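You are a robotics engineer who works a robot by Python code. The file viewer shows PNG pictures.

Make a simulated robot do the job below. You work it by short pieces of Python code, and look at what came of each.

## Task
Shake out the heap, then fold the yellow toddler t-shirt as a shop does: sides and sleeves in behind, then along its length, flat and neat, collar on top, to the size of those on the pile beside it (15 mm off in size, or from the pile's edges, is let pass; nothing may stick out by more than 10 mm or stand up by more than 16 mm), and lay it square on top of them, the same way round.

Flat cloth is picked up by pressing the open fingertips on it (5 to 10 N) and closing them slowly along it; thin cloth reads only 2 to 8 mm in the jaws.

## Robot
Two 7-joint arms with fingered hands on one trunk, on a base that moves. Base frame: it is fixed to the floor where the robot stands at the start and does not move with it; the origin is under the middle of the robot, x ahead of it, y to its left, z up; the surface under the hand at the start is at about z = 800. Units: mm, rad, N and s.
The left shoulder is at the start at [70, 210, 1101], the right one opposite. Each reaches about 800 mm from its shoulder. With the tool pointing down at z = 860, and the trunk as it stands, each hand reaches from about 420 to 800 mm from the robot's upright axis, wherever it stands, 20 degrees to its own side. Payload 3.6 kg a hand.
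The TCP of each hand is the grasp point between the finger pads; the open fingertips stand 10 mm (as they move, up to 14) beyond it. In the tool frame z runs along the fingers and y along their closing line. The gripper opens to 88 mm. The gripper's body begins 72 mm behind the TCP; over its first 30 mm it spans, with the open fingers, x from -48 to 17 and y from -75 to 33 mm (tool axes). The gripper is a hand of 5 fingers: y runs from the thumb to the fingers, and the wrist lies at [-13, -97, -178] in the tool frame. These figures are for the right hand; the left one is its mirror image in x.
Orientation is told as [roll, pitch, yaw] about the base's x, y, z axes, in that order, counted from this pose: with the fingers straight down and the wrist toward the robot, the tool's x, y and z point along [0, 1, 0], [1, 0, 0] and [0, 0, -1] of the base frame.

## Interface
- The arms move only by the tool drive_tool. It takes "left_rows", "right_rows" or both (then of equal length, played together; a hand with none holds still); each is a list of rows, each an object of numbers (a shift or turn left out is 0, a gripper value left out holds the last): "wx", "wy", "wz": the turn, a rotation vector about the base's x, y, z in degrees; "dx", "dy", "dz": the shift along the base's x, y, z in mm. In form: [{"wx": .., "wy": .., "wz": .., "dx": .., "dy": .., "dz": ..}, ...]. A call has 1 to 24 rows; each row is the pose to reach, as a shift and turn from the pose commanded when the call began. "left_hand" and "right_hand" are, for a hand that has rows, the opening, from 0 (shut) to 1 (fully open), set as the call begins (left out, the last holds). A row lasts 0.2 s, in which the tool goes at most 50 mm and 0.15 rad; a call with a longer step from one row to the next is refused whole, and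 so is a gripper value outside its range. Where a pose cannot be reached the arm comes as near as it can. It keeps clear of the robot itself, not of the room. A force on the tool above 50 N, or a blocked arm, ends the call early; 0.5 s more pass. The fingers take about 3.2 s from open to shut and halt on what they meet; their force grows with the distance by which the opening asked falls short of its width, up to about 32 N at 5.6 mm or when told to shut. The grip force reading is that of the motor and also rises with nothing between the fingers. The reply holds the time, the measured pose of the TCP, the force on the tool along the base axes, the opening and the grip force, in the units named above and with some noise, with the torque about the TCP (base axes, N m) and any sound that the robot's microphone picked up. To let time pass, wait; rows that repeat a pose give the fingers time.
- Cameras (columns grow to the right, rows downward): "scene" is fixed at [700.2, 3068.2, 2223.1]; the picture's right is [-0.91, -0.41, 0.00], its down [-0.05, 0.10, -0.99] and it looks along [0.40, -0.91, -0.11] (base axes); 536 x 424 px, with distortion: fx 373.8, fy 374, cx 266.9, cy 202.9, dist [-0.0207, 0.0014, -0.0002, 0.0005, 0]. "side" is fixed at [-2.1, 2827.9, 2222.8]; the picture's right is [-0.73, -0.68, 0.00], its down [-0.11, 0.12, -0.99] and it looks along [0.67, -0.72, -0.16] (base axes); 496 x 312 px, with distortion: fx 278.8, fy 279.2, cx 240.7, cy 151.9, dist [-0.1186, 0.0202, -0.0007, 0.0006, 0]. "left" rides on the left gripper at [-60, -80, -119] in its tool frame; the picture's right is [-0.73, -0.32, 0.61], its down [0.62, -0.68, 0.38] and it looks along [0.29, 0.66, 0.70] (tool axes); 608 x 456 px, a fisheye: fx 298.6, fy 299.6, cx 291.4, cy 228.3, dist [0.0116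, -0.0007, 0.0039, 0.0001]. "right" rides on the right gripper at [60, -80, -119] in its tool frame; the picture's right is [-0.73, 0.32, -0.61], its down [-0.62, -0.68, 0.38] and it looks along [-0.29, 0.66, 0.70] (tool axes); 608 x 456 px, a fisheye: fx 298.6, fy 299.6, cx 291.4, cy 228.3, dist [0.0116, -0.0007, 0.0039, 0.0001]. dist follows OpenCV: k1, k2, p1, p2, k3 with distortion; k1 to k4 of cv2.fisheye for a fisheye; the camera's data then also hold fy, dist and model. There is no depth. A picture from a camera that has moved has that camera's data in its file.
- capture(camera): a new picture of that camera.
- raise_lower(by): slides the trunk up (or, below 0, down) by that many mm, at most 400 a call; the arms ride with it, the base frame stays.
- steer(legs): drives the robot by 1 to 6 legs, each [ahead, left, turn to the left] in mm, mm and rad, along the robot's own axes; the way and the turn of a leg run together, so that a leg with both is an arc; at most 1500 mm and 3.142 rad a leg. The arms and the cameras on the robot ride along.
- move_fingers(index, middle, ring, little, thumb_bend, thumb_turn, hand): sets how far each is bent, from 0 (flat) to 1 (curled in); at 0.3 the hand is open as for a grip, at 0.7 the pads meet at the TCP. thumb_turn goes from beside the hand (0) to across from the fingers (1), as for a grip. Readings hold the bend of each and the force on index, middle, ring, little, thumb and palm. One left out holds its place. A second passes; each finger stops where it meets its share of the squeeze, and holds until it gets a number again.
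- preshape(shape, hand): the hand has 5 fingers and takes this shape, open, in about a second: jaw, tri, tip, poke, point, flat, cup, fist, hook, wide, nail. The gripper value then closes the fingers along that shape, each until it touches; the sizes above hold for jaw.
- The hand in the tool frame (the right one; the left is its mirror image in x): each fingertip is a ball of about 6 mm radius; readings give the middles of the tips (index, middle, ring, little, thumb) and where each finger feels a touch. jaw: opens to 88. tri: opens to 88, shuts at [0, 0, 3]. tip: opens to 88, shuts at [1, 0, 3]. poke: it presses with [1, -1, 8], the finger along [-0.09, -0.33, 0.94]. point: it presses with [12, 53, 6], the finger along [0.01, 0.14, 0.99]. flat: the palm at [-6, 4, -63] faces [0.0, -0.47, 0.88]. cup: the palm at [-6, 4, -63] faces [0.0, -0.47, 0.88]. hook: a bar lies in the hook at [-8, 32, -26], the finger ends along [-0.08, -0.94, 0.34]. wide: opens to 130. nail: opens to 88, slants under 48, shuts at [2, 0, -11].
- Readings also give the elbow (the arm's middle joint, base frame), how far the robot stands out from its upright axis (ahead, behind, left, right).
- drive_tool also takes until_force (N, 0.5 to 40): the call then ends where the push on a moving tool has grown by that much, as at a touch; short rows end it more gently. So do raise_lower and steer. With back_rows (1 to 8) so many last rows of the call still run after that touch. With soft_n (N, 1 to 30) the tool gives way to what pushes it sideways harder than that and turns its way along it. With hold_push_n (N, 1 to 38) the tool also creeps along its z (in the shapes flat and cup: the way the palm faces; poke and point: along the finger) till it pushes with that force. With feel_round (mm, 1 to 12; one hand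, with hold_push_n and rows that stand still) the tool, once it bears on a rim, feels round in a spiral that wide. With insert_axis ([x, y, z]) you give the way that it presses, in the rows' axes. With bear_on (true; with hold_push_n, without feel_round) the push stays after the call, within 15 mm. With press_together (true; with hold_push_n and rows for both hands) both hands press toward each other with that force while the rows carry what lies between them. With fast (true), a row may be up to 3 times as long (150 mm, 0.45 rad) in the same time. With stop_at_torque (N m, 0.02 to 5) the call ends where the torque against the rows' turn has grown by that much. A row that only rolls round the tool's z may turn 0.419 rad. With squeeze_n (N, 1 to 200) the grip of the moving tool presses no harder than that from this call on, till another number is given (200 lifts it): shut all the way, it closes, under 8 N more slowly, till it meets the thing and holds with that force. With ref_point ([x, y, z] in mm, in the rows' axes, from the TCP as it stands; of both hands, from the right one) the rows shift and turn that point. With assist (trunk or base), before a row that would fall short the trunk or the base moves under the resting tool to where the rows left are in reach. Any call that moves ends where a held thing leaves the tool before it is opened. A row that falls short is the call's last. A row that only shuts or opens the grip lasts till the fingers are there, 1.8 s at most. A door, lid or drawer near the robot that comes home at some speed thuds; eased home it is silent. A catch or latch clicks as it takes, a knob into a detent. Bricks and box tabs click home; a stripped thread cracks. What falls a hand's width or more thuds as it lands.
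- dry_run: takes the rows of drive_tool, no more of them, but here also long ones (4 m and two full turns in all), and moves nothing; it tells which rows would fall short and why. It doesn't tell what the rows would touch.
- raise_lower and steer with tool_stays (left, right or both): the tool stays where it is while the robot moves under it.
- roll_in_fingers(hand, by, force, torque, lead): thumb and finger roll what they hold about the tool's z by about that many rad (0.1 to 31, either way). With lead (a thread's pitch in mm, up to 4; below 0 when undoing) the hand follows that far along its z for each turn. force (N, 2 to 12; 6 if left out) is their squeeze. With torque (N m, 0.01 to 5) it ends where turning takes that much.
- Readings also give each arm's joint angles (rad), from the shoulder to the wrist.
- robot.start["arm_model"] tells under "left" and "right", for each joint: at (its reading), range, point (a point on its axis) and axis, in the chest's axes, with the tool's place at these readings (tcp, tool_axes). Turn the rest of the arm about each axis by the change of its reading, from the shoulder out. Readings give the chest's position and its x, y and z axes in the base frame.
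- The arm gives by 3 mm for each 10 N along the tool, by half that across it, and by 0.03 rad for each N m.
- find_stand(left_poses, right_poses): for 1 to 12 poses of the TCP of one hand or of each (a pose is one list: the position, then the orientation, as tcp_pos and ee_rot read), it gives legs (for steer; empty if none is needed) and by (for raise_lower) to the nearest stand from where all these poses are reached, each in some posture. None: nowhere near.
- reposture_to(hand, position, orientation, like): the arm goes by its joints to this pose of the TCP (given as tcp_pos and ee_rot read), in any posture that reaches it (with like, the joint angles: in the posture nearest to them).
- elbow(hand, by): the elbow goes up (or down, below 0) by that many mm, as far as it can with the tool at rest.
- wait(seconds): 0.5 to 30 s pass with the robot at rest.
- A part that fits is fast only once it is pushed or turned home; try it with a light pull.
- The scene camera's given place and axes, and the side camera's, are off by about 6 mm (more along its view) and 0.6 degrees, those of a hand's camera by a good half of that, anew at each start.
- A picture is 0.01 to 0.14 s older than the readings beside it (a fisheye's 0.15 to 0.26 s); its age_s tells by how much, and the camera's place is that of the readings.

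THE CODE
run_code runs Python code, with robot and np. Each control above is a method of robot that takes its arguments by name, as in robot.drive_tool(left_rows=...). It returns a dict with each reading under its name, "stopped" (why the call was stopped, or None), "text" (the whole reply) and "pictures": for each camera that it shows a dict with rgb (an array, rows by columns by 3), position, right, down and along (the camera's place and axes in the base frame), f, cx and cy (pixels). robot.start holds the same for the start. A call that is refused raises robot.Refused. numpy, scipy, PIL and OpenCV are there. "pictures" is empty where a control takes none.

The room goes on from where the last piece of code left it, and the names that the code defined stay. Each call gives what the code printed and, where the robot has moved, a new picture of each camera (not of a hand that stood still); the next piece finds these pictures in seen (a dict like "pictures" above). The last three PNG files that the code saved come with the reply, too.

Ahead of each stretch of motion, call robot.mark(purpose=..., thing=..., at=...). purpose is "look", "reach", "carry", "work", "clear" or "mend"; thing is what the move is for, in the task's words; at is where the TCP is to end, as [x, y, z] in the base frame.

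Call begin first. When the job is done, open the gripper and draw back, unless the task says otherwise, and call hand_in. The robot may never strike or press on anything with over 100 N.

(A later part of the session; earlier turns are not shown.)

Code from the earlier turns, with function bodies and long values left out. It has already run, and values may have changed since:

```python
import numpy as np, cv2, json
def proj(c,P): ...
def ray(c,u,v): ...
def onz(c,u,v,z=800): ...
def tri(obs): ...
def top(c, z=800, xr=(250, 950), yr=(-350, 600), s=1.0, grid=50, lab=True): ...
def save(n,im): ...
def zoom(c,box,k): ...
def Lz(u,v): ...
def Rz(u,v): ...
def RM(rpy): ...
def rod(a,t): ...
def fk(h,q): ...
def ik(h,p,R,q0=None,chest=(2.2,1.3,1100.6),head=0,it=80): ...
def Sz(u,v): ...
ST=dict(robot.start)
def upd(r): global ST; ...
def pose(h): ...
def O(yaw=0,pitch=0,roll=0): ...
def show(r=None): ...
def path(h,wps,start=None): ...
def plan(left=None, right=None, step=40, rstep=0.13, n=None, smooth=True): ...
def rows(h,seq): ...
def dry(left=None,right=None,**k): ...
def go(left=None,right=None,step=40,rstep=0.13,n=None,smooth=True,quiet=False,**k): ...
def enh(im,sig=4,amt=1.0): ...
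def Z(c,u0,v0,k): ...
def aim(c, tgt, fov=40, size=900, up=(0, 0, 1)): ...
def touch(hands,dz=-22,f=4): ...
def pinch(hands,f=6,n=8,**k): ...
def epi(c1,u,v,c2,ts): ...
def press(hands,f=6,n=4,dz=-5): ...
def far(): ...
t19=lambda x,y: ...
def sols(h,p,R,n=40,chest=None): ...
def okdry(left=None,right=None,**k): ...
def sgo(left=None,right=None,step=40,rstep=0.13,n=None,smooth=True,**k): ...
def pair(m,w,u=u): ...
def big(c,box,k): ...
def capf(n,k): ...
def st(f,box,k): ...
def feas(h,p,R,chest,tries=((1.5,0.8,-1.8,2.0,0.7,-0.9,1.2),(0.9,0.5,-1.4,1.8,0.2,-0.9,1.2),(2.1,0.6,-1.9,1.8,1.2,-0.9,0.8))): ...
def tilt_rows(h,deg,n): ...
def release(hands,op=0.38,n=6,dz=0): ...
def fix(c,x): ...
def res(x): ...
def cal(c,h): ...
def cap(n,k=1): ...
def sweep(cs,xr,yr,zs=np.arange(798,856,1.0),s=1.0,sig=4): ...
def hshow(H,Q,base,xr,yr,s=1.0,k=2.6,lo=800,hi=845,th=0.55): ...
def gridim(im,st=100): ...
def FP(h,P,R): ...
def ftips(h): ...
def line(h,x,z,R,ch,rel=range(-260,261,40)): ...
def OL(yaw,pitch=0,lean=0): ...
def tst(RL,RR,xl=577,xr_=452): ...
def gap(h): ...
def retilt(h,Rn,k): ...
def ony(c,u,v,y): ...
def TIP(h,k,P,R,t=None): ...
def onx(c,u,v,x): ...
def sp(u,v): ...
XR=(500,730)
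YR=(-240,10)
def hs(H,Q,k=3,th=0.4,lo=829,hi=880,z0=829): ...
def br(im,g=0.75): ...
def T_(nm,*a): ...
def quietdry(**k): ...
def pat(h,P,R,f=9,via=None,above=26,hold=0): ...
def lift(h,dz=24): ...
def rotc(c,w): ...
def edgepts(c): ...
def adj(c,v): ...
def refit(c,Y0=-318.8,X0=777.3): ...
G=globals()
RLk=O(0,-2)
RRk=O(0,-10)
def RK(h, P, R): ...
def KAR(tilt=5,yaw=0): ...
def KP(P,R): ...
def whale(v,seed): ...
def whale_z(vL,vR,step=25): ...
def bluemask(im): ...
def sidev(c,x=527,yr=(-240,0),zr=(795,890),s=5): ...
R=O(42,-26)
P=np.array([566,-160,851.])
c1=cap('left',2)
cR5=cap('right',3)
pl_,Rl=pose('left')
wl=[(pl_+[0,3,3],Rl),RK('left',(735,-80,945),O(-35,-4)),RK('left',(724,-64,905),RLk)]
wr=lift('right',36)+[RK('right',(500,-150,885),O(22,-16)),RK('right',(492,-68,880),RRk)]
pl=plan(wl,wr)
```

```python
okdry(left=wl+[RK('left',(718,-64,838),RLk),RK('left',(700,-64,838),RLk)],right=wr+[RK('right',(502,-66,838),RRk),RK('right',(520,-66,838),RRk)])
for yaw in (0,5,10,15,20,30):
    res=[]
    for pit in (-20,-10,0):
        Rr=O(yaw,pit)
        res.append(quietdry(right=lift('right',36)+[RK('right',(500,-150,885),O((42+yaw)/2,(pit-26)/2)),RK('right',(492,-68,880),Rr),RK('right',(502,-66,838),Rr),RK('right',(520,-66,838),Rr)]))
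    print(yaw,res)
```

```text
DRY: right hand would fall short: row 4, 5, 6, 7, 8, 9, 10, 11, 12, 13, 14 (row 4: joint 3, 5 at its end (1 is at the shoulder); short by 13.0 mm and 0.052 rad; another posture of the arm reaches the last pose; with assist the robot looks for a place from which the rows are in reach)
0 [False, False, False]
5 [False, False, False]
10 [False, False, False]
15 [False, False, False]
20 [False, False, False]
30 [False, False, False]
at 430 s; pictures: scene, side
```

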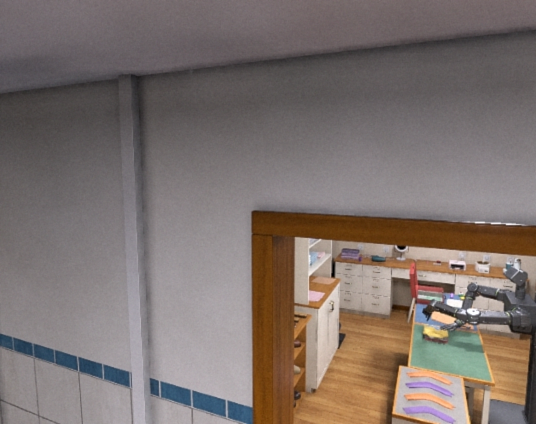

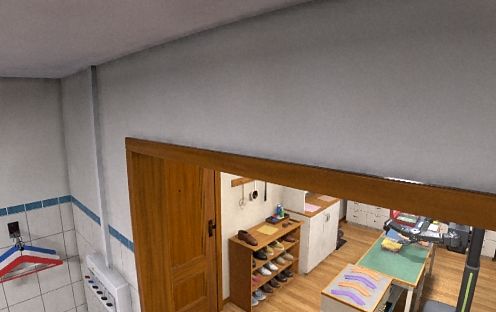

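```python
for yv,pv in [(42,-10),(42,5),(60,-20),(60,-5),(75,-20),(75,-5)]:
    res=[]
    for yaw,pit in [(0,-10),(0,0),(15,-10),(15,0),(30,-5),(45,-5)]:
        Rr=O(yaw,pit)
        res.append(quietdry(right=lift('right',36)+[RK('right',(510,-150,895),O(yv,pv)),RK('right',(492,-68,880),Rr),RK('right',(502,-66,838),Rr),RK('right',(520,-66,838),Rr)]))
    print((yv,pv),res)
print(robot.start['arm_model']['right'] if False else [ (j['range']) for j in robot.start['arm_model']['right']['joints']] if 'joints' in robot.start['arm_model']['right'] else robot.start['arm_model']['right'])
print([k for k in G if callable(G[k]) and not k.startswith('_') and getattr(G[k],'__module__',None) in (None,'__main__',go.__module__)])
```

```text
(42, -10) [False, False, False, False, False, False]
(42, 5) [False, False, False, False, False, False]
(60, -20) [False, False, False, False, False, False]
(60, -5) [False, False, False, False, False, False]
(75, -20) [False, False, False, False, False, False]
(75, -5) [False, False, True, False, False, False]
{'at': [2.11464, 0.50161, -1.92876, 1.83713, 1.3638, -1.2034, 1.39138], 'range': [[-1.15192, 2.96706], [-0.40143, 2.56563], [-2.56563, 2.56563], [0.03491, 2.51327], [-2.86234, 2.86234], [-1.41372, 1.41372], [-3.00197, 3.00197]], 'point': [[67.8, -143.6, 0.1], [67.8, -211.6, 0.0], [136.8, -255.8, 41.9], [314.2, -335.3, 137.6], [372.2, -256.9, 132.9], [441.4, -74.9, 96.8], [474.7, -74.7, 53.1]], 'axis': [[0.0, -1.0, -0.0011], [0.5191, 0.001, -0.8547], [0.7494, -0.4813, 0.4546], [-0.3422, 0.3062, 0.8883], [0.3496, 0.919, -0.1822], [0.7832, -0.18, 0.5951], [0.6054, 0.0027, -0.7959]], 'slides': [False, False, False, False, False, False, False], 'tcp': [539.1, -61.7, -80.5], 'tool_axes': [[-0.0004, 1.0, 0.0031], [1.0, 0.0004, 0.0045], [0.0045,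 0.0031, -1.0]]}
['proj', 'ray', 'onz', 'tri', 'top', 'save', 'zoom', 'cap', 'Lz', 'Rz', 'RM', 'rod', 'fk', 'ik', 'Sz', 'upd', 'pose', 'O', 'show', 'path', 'plan', 'rows', 'dry', 'go', 'enh', 'Z', 'r2', 'l2', 'l1', 'r1', 'r3', 'l3', 'aim', 'touch', 'pinch', 'epi', 'press', 'far', 't19', 'sols', 'okdry', 'sgo', 'pair', 'big', 'capf', 'st', 'feas', 's_', 'd_', 'ony', 'tilt_rows', 'release', 'f', 'sm', 'fix', 'cal', 'sweep', 'hshow', 'gridim', 'FP', 'ftips', 'line', 'OL', 'tst', 'gap', 'retilt', 'TIP', 'onx', 'sp', 'hs', 'br', 'T_', 'quietdry', 'pat', 'lift', 'rotc', 'edgepts', 'adj', 'refit', 'RK', 'KAR', 'KP', 'bluemask', 'whale', 'whale_z', 'sidev']
at 430 s; pictures: scene, side
```

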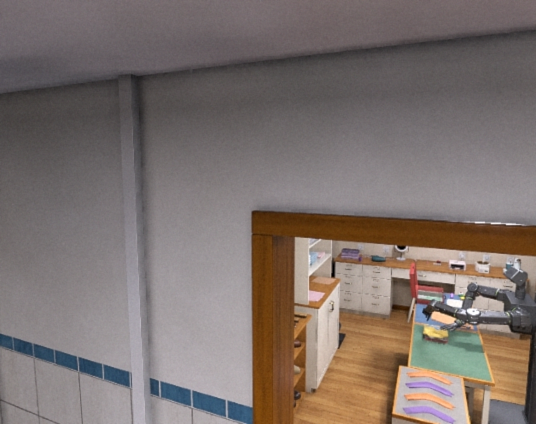

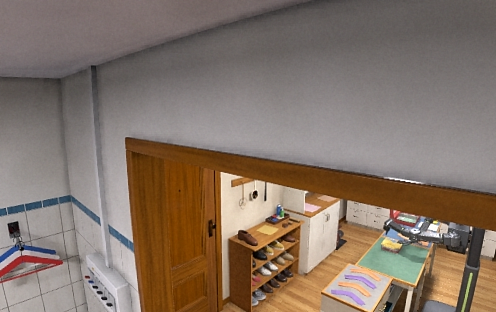

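```python
ch=np.array(ST['chest position']); qn=np.array(ST['right_joint angles'])
p0,R0=pose('right'); 
pA,RA=FP('right',(535,-185,915),O(42,-24))
qA,e,_=ik('right',pA,RA,q0=qn,chest=ch); print('qA',np.round(qA,2).tolist(),e)
pB,RB=RK('right',(480,-75,900),RRk)
S=sols('right',pB,RB,n=30,chest=tuple(ch))
for q,el in S[::3]: print(np.round(q,2).tolist(),el.round(),np.abs(q-qA).max().round(2))
```

```text
qA [1.89, 0.89, -2.51, 2.19, 2.72, 0.48, -1.08] 9.560049260172842e-06
[1.93, 0.02, -2.13, 2.1, 0.87, -1.37, 2.28] [ 363. -307. 1226.] 3.37
[1.93, 0.02, -2.14, 2.1, 0.88, -1.37, 2.29] [ 362. -306. 1227.] 3.37
[1.93, 0.02, -2.14, 2.1, 0.88, -1.37, 2.29] [ 362. -306. 1228.] 3.37
[1.95, 0.01, -2.15, 2.1, 0.88, -1.36, 2.3] [ 361. -304. 1231.] 3.38
[1.96, -0.0, -2.16, 2.1, 0.89, -1.34, 2.31] [ 359. -300. 1236.] 3.4
[1.97, -0.01, -2.17, 2.1, 0.9, -1.33, 2.32] [ 358. -298. 1239.] 3.4
[2.04, -0.06, -2.22, 2.1, 0.93, -1.26, 2.38] [ 349. -284. 1257.] 3.46
at 430 s; pictures: none, as the robot has not moved
```

```python
Rn=OL(-88,-8,14)
pl_,Rl=pose('left')
wl=[(pl_+[-25,8,0],Rl),TIP('left',4,(520,-52,900),Rn),TIP('left',4,(503,-51,870),Rn),TIP('left',4,(503,-51,844),Rn)]
p0,R0=pose('right')
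wr=[(p0+[0,0,34],R0),FP('right',(545,-235,900),O(46,-25)),FP('right',(535,-250,898),O(47,-25)),FP('right',(533,-252,897),O(47,-25))]
robot.mark(purpose='reach',thing='yellow toddler t-shirt',at=wl[-1][0].round().tolist())
sgo(left=wl,right=wr,step=30)
print(ftips('left'))
cN0=cap('left',3); cR6=cap('right',3)
save('a',top(cN0,z=848,xr=(480,640),yr=(-150,10),s=5,grid=10)); save('b',enh(aim(cR6,(570,-110,845),50)['rgb'],3,1.0)); print(cN0['position'],cR6['position'])
```

```text
t 432.4 stopped None base [1.7, -111.6, -0.002] chest z 1132.9
  left [502.6, -73.6, 848.1] [ 14.1  -8.3 -89.8] F [-0.1, 0.0, -0.7] w 31.8 g 0.2 [0.0, 0.0, 0.0, 0.0, 0.1, 0.0] q [1.281, 0.745, -1.585, 1.787, 1.607, -0.623, -0.737]
  right [476.1, -299.7, 842.8] [  0.3 -23.4  47.1] F [0.3, 2.3, -0.2] w 0.0 g 0.2 [0.0, 0.1, 0.0, 0.0, 0.0, 0.0] q [1.705, 1.19, -2.311, 2.044, 2.288, 0.091, -0.934]
  >> ["left joints allow a turn about the tool's z of: [2.793, -0.175]", "right joints allow a turn about the tool's z of: [0.524, 0.0]"]
[[503. -96. 847.]
 [500. -65. 888.]
 [512. -61. 897.]
 [519. -58. 904.]
 [503. -51. 844.]]
[416.1  22.1 935.4] [ 345.1 -348.2  921.9]
at 432 s; pictures: scene, right, left, side, a.png, b.png
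```

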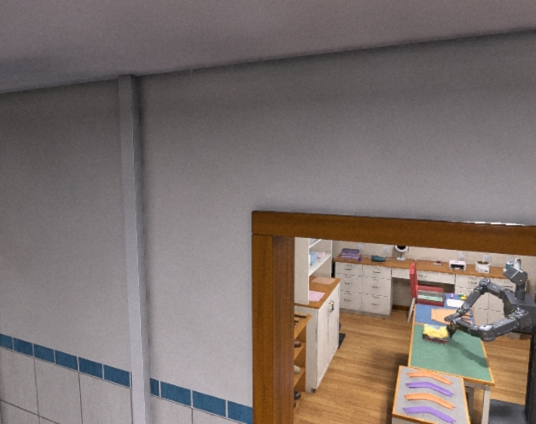

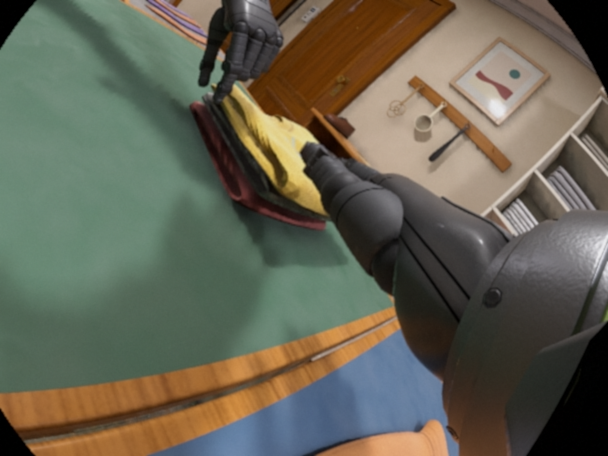

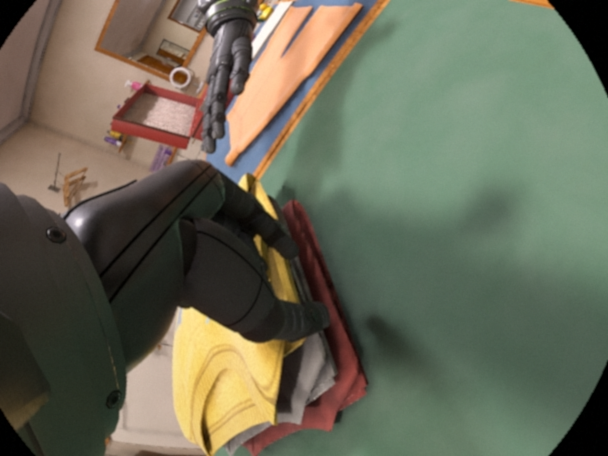

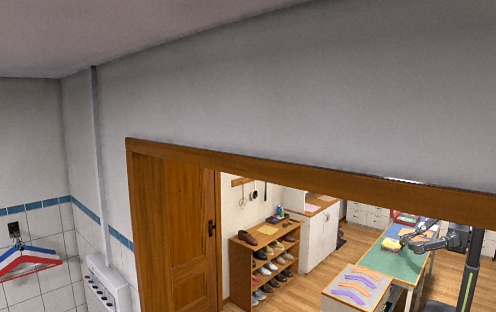

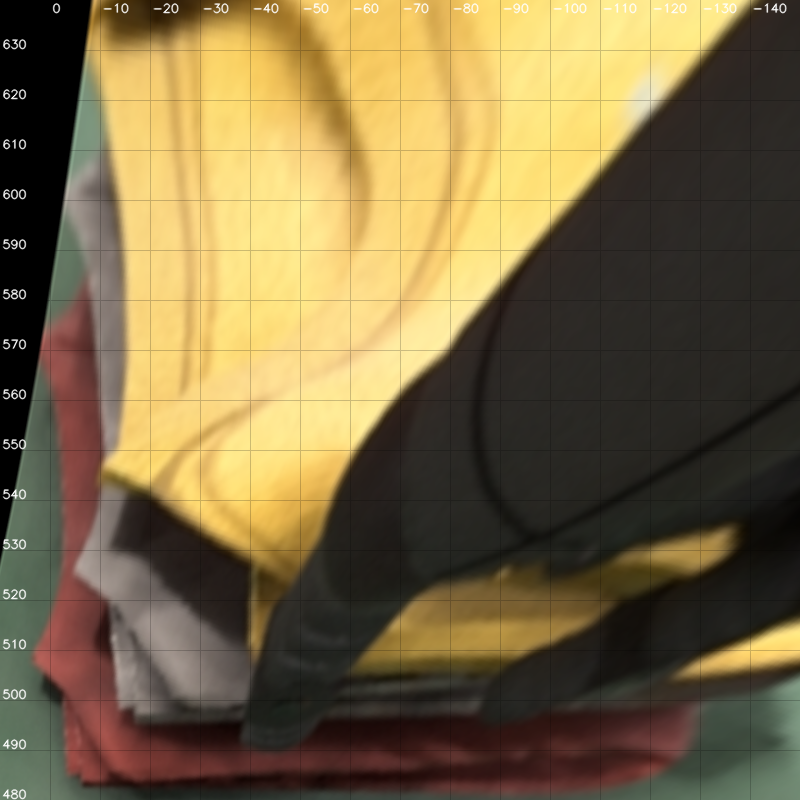

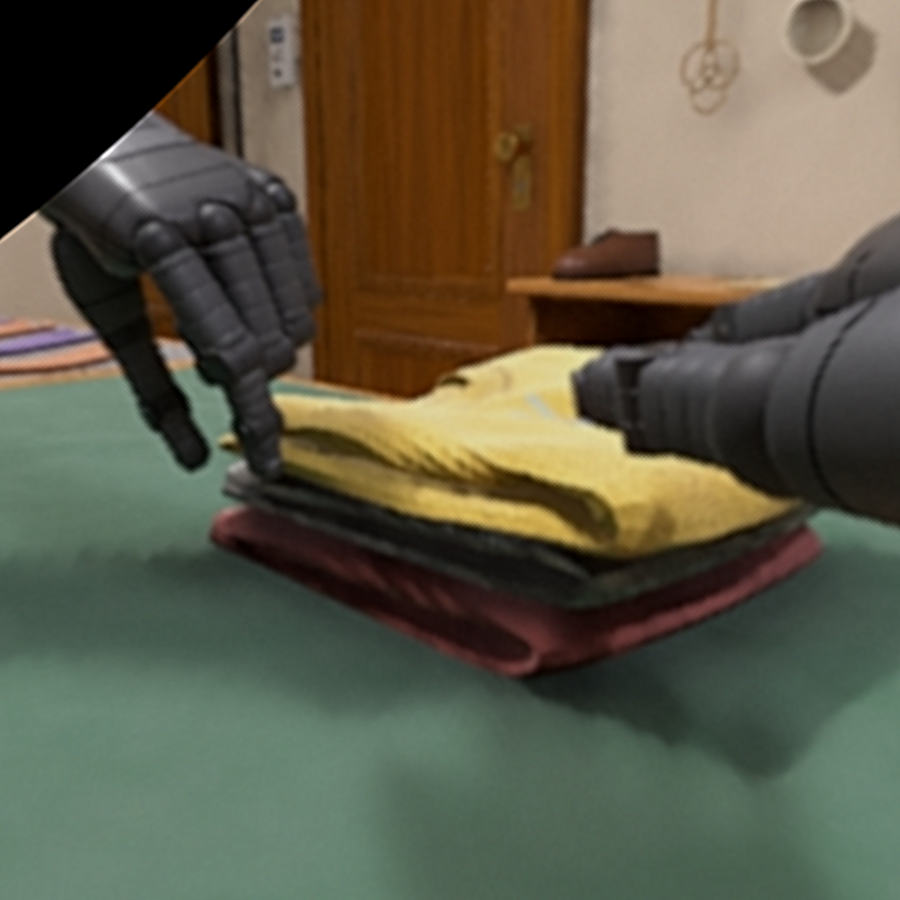

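```python
vN0=aim(cN0,(535,-50,848),50)
wl=[TIP('left',4,(521,-51,845),Rn)]
robot.mark(purpose='work',thing='yellow toddler t-shirt',at=wl[-1][0].round().tolist())
go(left=wl,step=4,until_force=4)
print(ftips('left'))
cN1=cap('left',3); cR7=cap('right',3); vN1=aim(cN1,(535,-50,848),50)
save('a',np.hstack([br(vN0['rgb']) if False else vN0['rgb'],vN1['rgb']])); save('b',enh(aim(cR7,(550,-90,845),32)['rgb'],4,1.0))
```

```text
t 433.9 stopped None base [1.7, -111.6, -0.002] chest z 1132.9
  left [520.1, -73.1, 849.7] [ 13.9  -8.2 -90.3] F [-0.8, -0.4, -0.3] w 31.8 g 0.0 [0.0, 0.0, 0.2, 0.1, 0.6, 0.1] q [1.274, 0.712, -1.553, 1.702, 1.684, -0.66, -0.833]
  right [476.1, -299.5, 843.0] [  0.3 -23.5  47.1] F [0.5, 2.6, 0.1] w 0.0 g 0.0 [0.0, 0.0, 0.1, 0.1, 0.0, 0.0] q [1.703, 1.189, -2.311, 2.044, 2.29, 0.091, -0.934]
  >> ["left joints allow a turn about the tool's z of: [2.618, -0.175]"]
[[520. -96. 849.]
 [517. -64. 890.]
 [530. -61. 899.]
 [537. -58. 906.]
 [521. -50. 845.]]
at 434 s; pictures: scene, left, side, a.png, b.png
```

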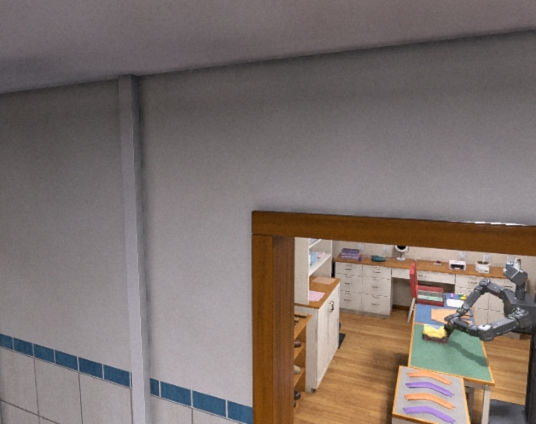

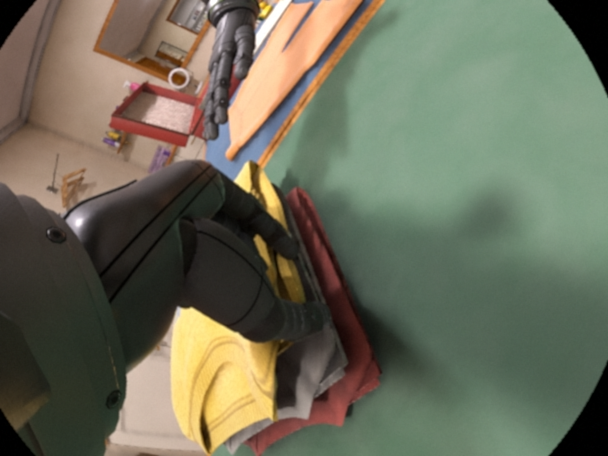

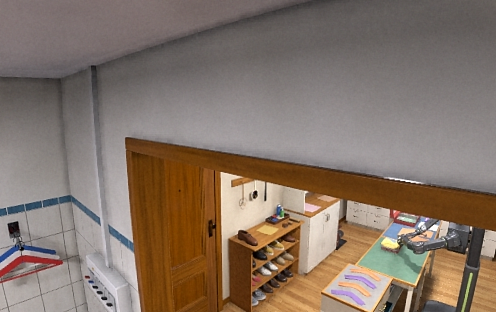

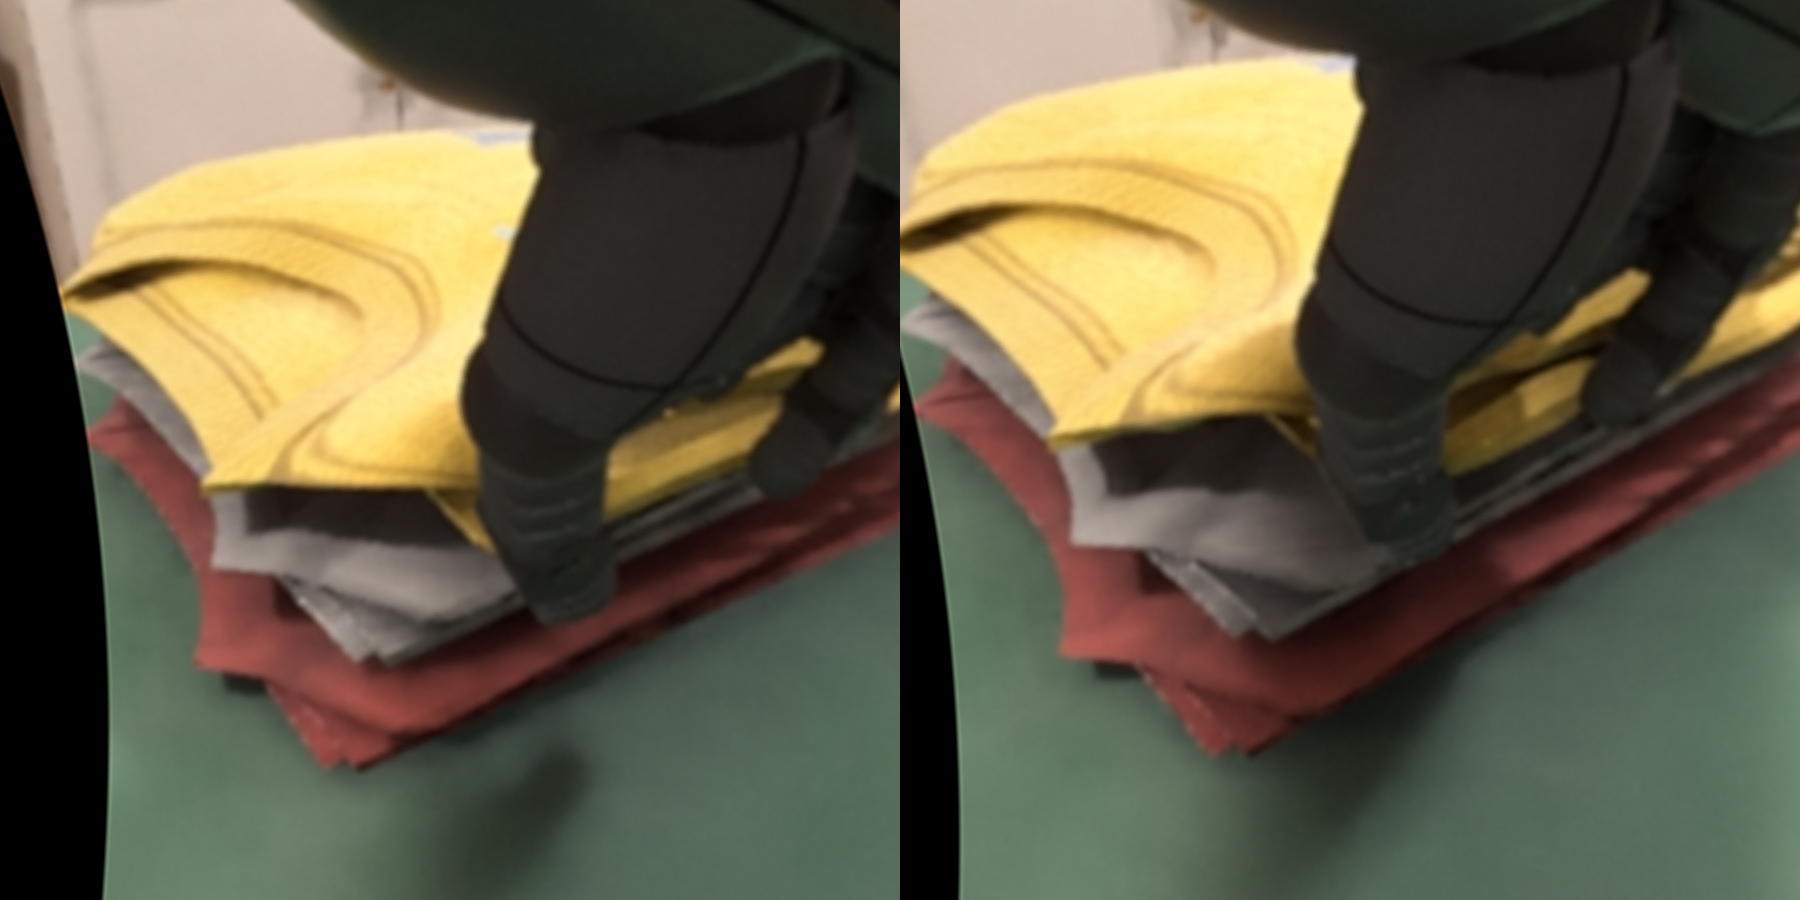

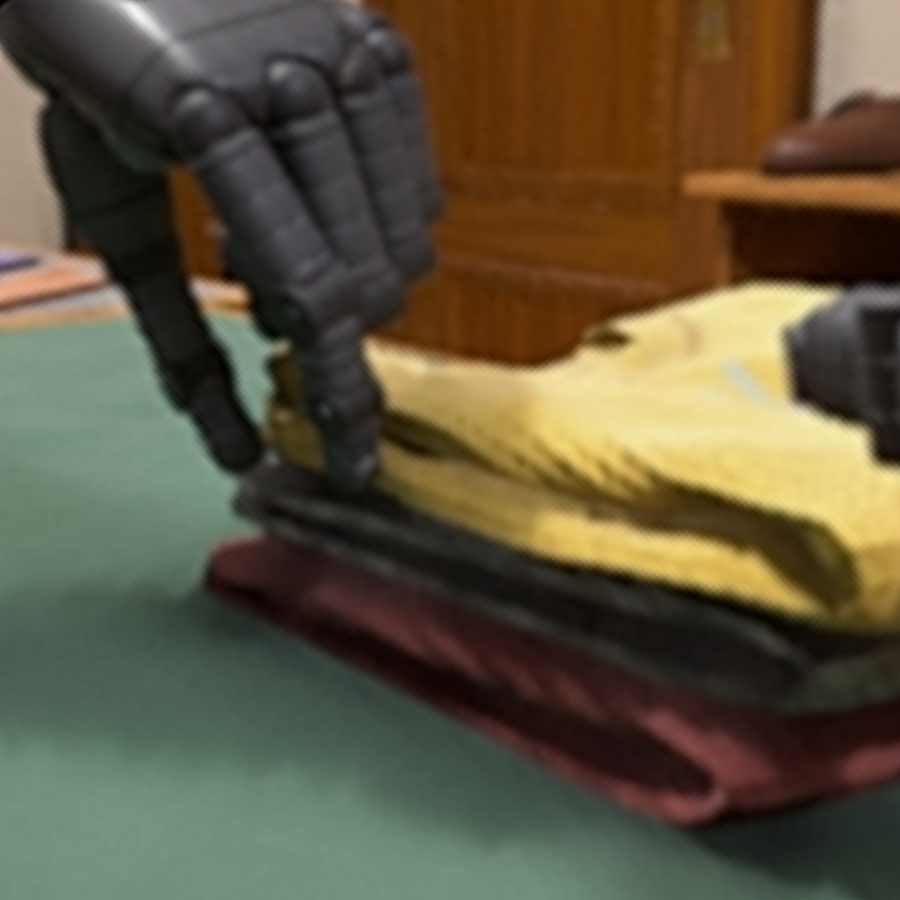

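```python
wl=[TIP('left',4,(506,-51,848),Rn),TIP('left',4,(505,-48,872),Rn),TIP('left',4,(535,-40,915),Rn)]
robot.mark(purpose='clear',thing='yellow toddler t-shirt',at=wl[-1][0].round().tolist())
sgo(left=wl,step=14)
cN2=cap('left',3); cR8=cap('right',3); print(cN2['position'])
save('a',np.hstack([enh(aim(c,(560,-100,845),36,size=750)['rgb'],4,1.0) for c in (cR6,cR8)]))
save('b',top(cN2,z=848,xr=(480,730),yr=(-240,10),s=3.5,grid=25))
```

```text
t 435.8 stopped None base [1.7, -111.6, -0.002] chest z 1132.0
  left [534.9, -63.0, 919.3] [ 14.3  -8.  -89.8] F [-0.7, -0.8, -0.3] w 31.8 g 0.0 [0.1, 0.0, 0.1, 0.0, 0.0, 0.0] q [1.4, 0.738, -1.499, 1.717, 1.768, -0.778, -0.803]
  right [476.1, -299.4, 843.0] [  0.3 -23.5  47.1] F [0.4, 2.1, 0.1] w 0.0 g 0.0 [0.0, 0.1, 0.0, 0.0, 0.1, 0.0] q [1.71, 1.189, -2.316, 2.047, 2.292, 0.091, -0.934]
  >> ["left joints allow a turn about the tool's z of: [2.269, -1.571]"]
[ 448.2   32.6 1006.8]
at 436 s; pictures: scene, left, side, a.png, b.png
```

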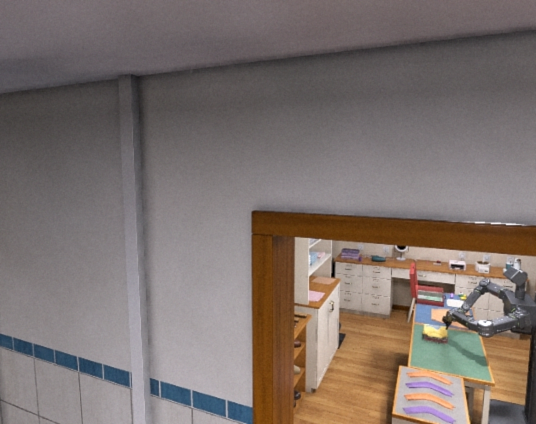

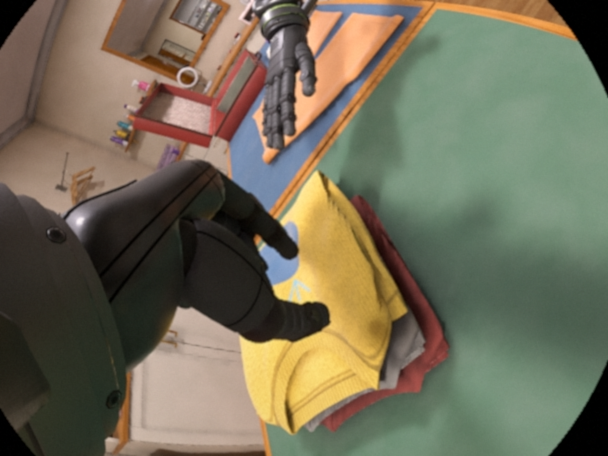

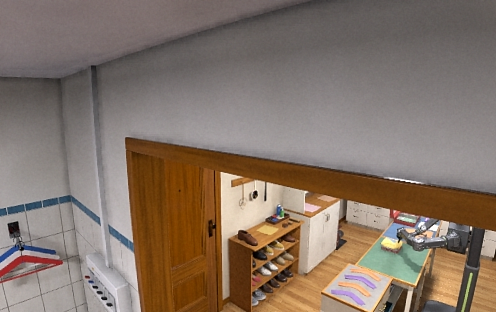

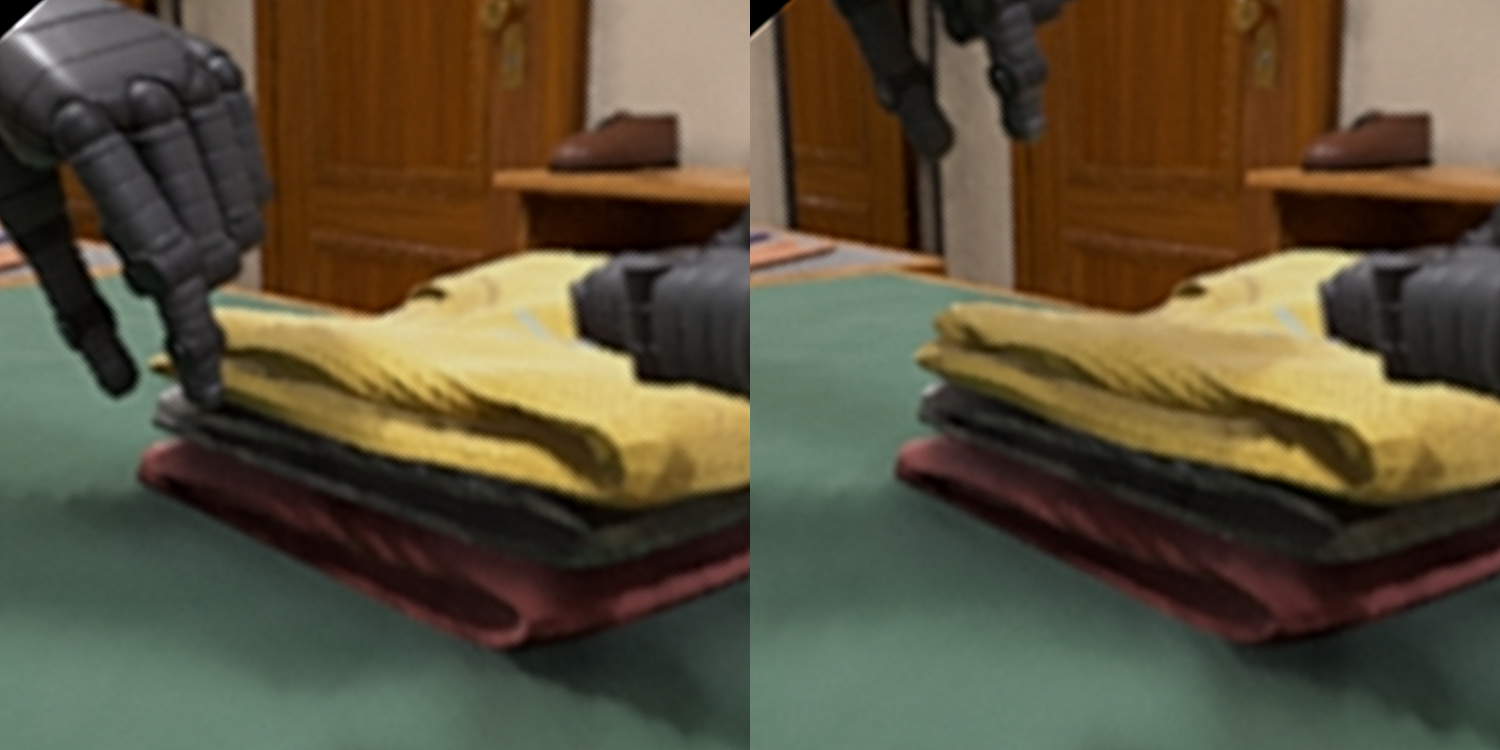

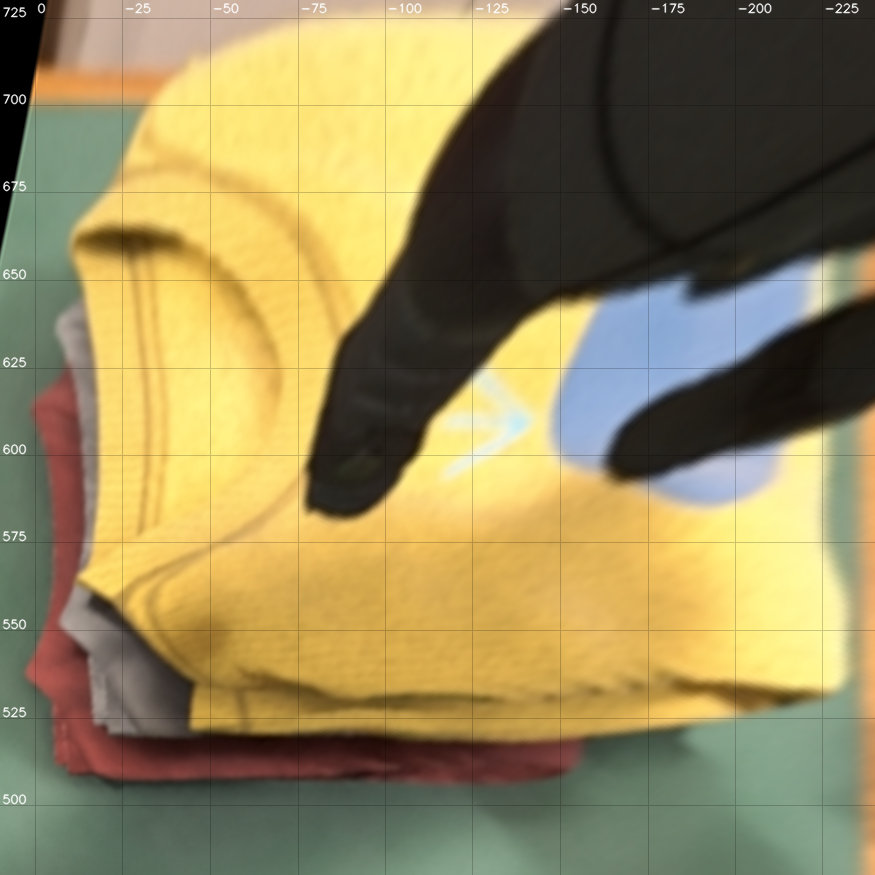

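```python
RA_=OL(-80,-6,10); tgt=np.array([672,-48,935.])
robot.mark(purpose='reach',thing='yellow toddler t-shirt',at=tgt.tolist())
sgo(left=[(tgt,RA_)],step=35,quiet=True); upd(robot.wait(seconds=0.5))
cA=cap('left',5); cR9=cap('right',5); A2=refit(cA); print(A2['position'])
save('a',top(A2,z=850,xr=(490,730),yr=(-250,10),s=4,grid=10))
vR=aim(cR9,(560,-100,845),36); save('b',enh(vR['rgb'],4,1.0))
```

```text
[-0.11, -0.14, 0.13, 0.26, 0.14, -0.03] 0.23
[ 580.5   35.7 1028.4]
at 438 s; pictures: scene, left, side, a.png, b.png
```

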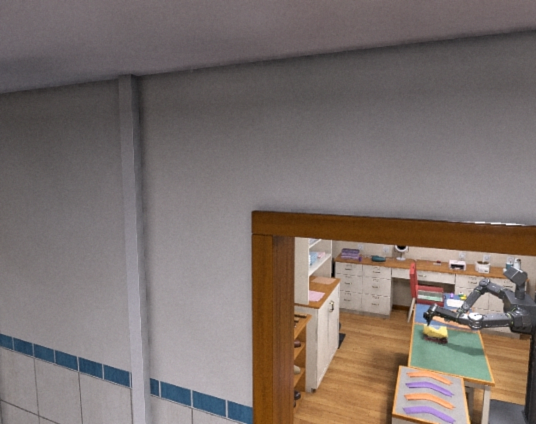

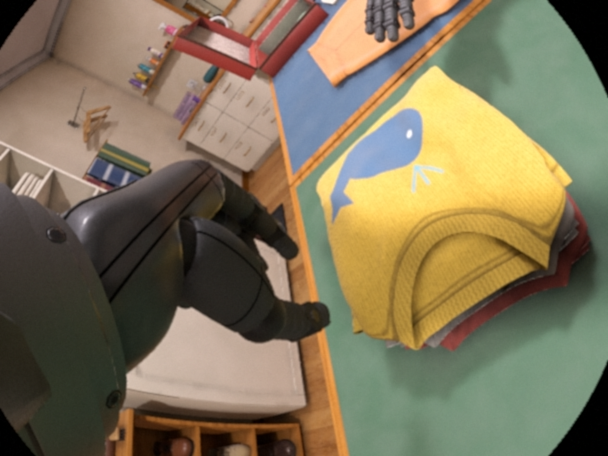

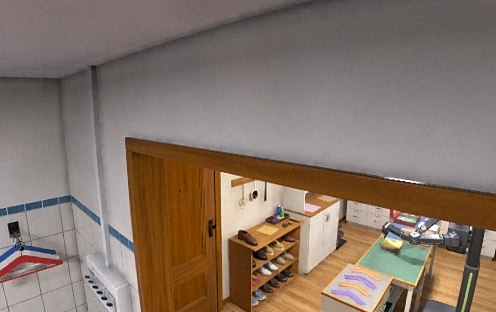

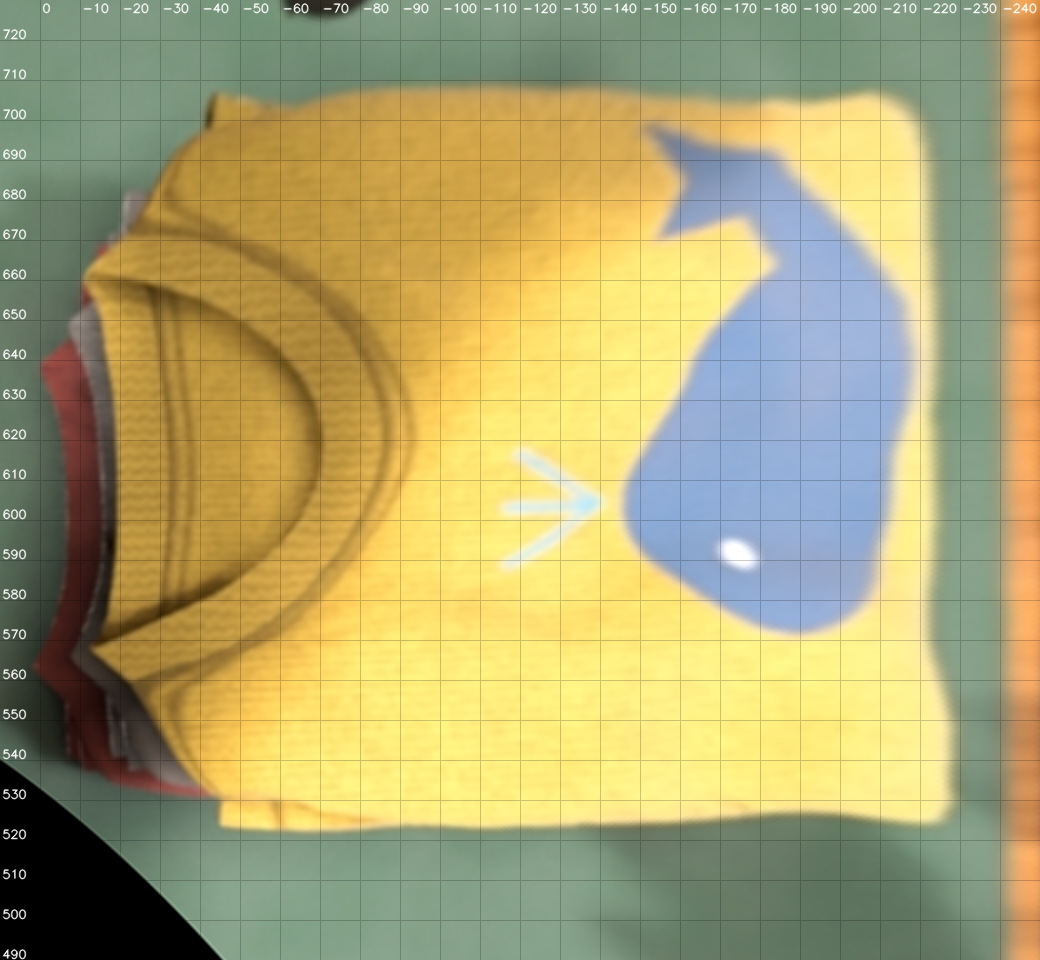

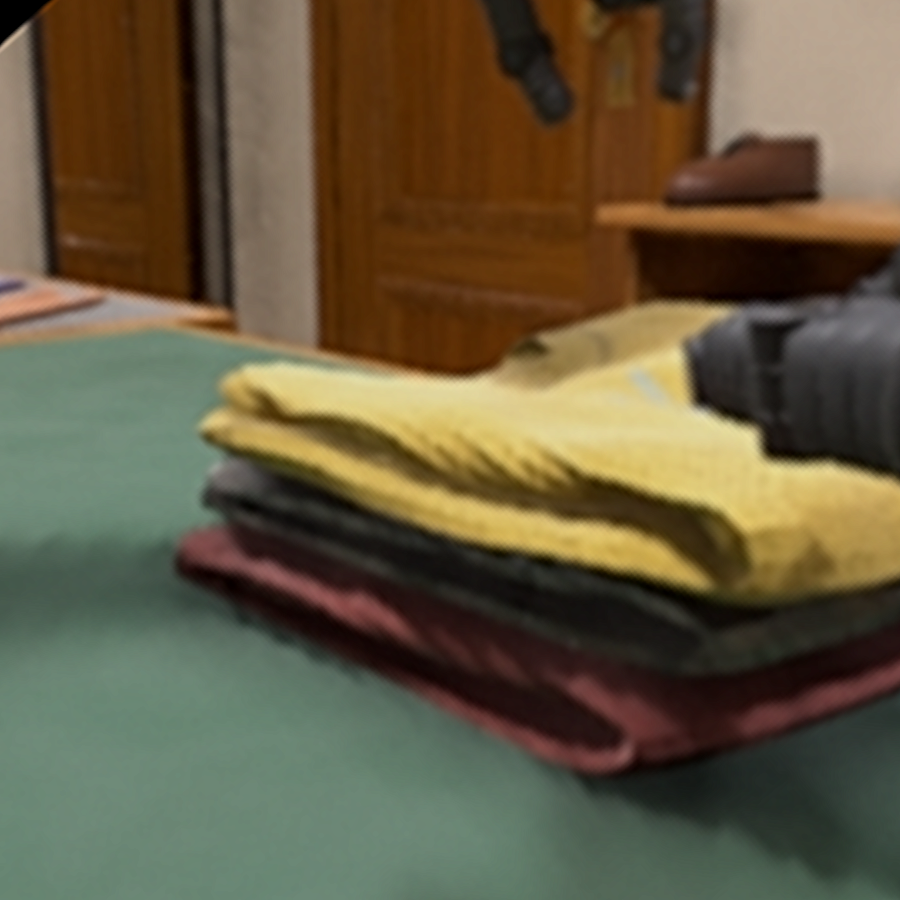

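```python
Rf=O(-18,13); ti=(-2,49,2)
wl=[TIP('left',0,(728,-58,915),O(-40,6),t=ti),TIP('left',0,(724,-50,872),Rf,t=ti),TIP('left',0,(721,-49,852),Rf,t=ti)]
print(quietdry(left=wl+[TIP('left',0,(698,-49,852),Rf,t=ti),TIP('left',0,(712,-49,838),Rf,t=ti)]))
for p_,R_ in plan(wl,None,step=25)['left']:
    print((p_+R_@np.array(ti)).round(),(p_+R_@np.array([0,-50,1])).round(),(p_+R_@np.array([0,22,4])).round(),(p_+R_@np.array([0,-23,1])).round())
```

```text
True
[691. -89. 937.] [666.   7. 928.] [686. -62. 933.] [673. -19. 931.]
[702. -81. 934.] [665.  11. 928.] [693. -56. 931.] [676. -14. 930.]
[711. -74. 931.] [664.  13. 929.] [699. -50. 928.] [677. -11. 929.]
[718. -68. 926.] [661.  13. 928.] [704. -45. 925.] [677.  -9. 928.]
[724. -63. 921.] [658.  11. 928.] [707. -42. 921.] [676.  -9. 926.]
[728. -58. 915.] [654.   7. 926.] [708. -39. 916.] [675. -10. 924.]
[729. -55. 907.] [649.   0. 922.] [708. -39. 909.] [671. -15. 918.]
[727. -54. 893.] [641.  -9. 912.] [704. -40. 896.] [665. -21. 907.]
[724. -51. 875.] [634. -17. 898.] [700. -40. 879.] [659. -26. 892.]
[721. -49. 852.] [630. -17. 875.] [696. -39. 856.] [655. -25. 869.]
at 438 s; pictures: scene, side
```

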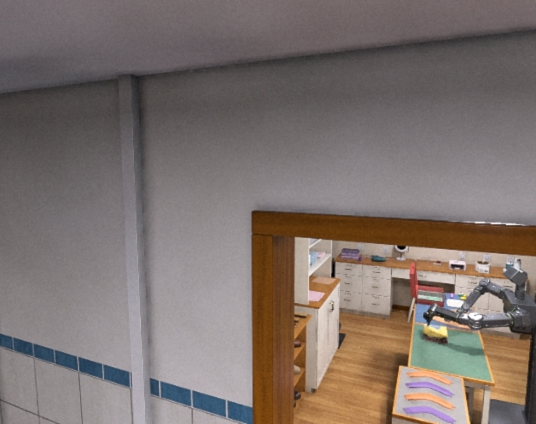

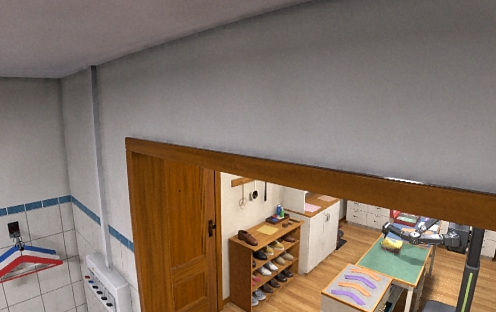

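```python
robot.mark(purpose='reach',thing='yellow toddler t-shirt',at=wl[-1][0].round().tolist())
sgo(left=wl[:1]+[TIP('left',0,(724,-50,878),Rf,t=ti)],step=22,left_hand=1.0)
print(ftips('left'),ST['left_fingertips'])
sgo(left=[TIP('left',0,(720,-49,852),Rf)],step=10)
print(ftips('left'))
cF0=cap('left',3); print(cF0['position']); vF0=aim(cF0,(695,-50,850),45); save('a',vF0['rgb'])
```

```text
t 440.2 stopped None base [1.7, -111.6, -0.002] chest z 1133.6
  left [680.0, -33.8, 891.3] [  0.2  13.  -17.8] F [-0.1, -0.4, -0.1] w 86.0 g 0.1 [0.1, 0.0, 0.1, 0.0, 0.1, 0.0] q [1.595, 0.215, -1.836, 0.841, 1.618, -0.995, 0.349]
  right [476.5, -300.2, 842.7] [  0.4 -23.5  47.1] F [-0.1, 1.9, 0.3] w 0.0 g 0.0 [0.0, 0.0, 0.0, 0.0, 0.1, 0.1] q [1.696, 1.19, -2.304, 2.044, 2.285, 0.089, -0.932]
  >> ["left joints allow a turn about the tool's z of: [0.524, -0.873]"]
[[726. -49. 878.]
 [688. -29. 931.]
 [691. -15. 938.]
 [694.  -7. 944.]
 [634. -19. 902.]] [[-0.1, 50.3, 2.2], [7.2, -3.0, -40.1], [21.5, -5.5, -46.3], [30.4, -7.2, -52.1], [-0.2, -49.9, 0.7]]
t 441.3 stopped None base [1.7, -111.6, -0.004] chest z 1133.6
  left [673.4, -34.1, 865.6] [  0.3  13.  -17.9] F [-0.7, -0.2, -0.1] w 86.0 g 0.0 [0.0, 0.0, 0.0, 0.0, 0.0, 0.0] q [1.559, 0.229, -1.847, 0.878, 1.578, -0.953, 0.386]
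  right [476.6, -300.2, 842.7] [  0.4 -23.5  47.1] F [0.4, 2.3, 0.0] w 0.0 g 0.0 [0.0, 0.0, 0.0, 0.1, 0.1, 0.0] q [1.696, 1.19, -2.304, 2.042, 2.285, 0.089, -0.932]
  >> ["left joints allow a turn about the tool's z of: [0.524, -0.873]"]
[[720. -49. 852.]
 [681. -29. 905.]
 [685. -15. 912.]
 [687.  -7. 918.]
 [627. -19. 876.]]
[605.  -72.7 998.1]
at 441 s; pictures: scene, left, side, a.png
```

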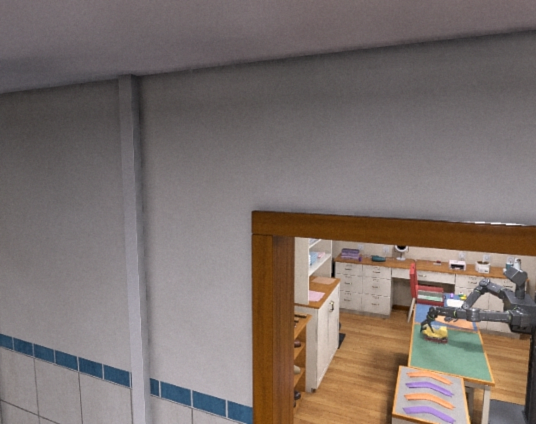

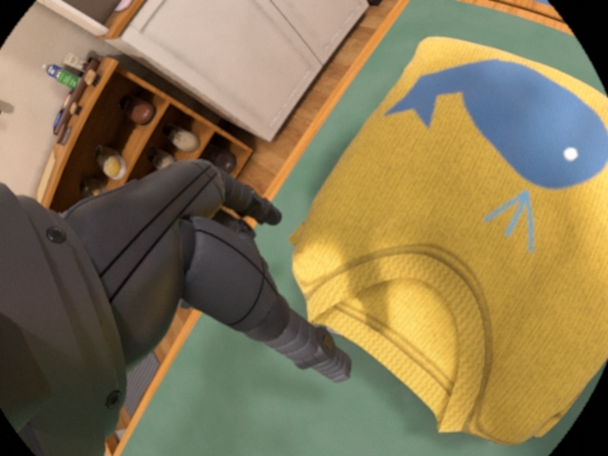

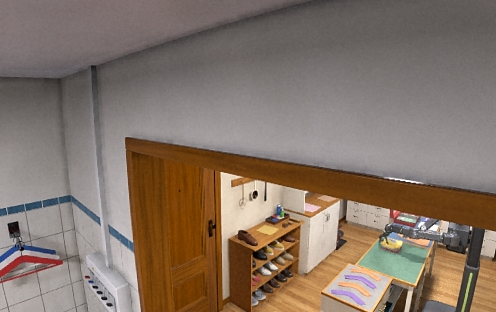

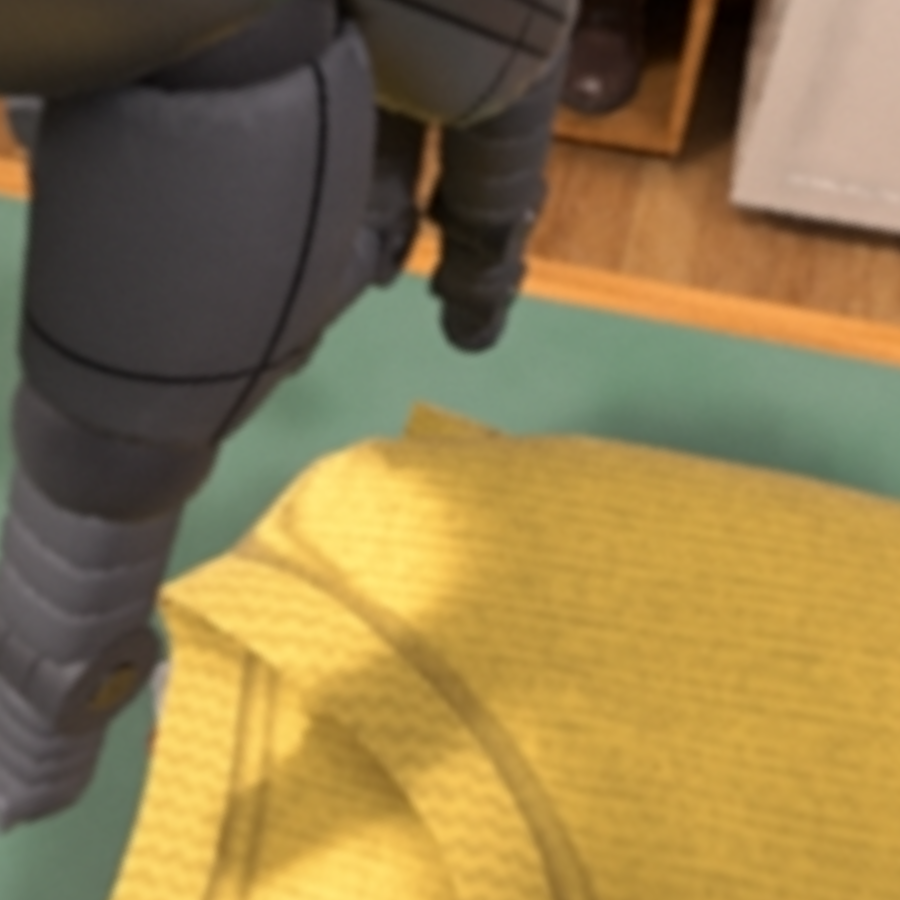

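```python
uvA=proj(A2,np.array([706.5,-43.5,850]))
T_('farhem',(A2,*uvA),(vF0,420,401))
T_('fartip',(A2,*proj(A2,np.array([661,-11,850.]))),(vF0,162,597))
print(proj(vF0,np.array([720,-49,852.])))
H,Q=sweep([A2,cF0],XR,YR,zs=np.arange(826,884,1.0),sig=3.5)
save('b',hs(H,Q,k=4,lo=835,hi=878,z0=800,th=0.45))
```

```text
farhem [704. -43. 851.] err 8.4
fartip [663. -12. 844.] err 5.7
[480.1 322.7]
at 441 s; pictures: b.png
```

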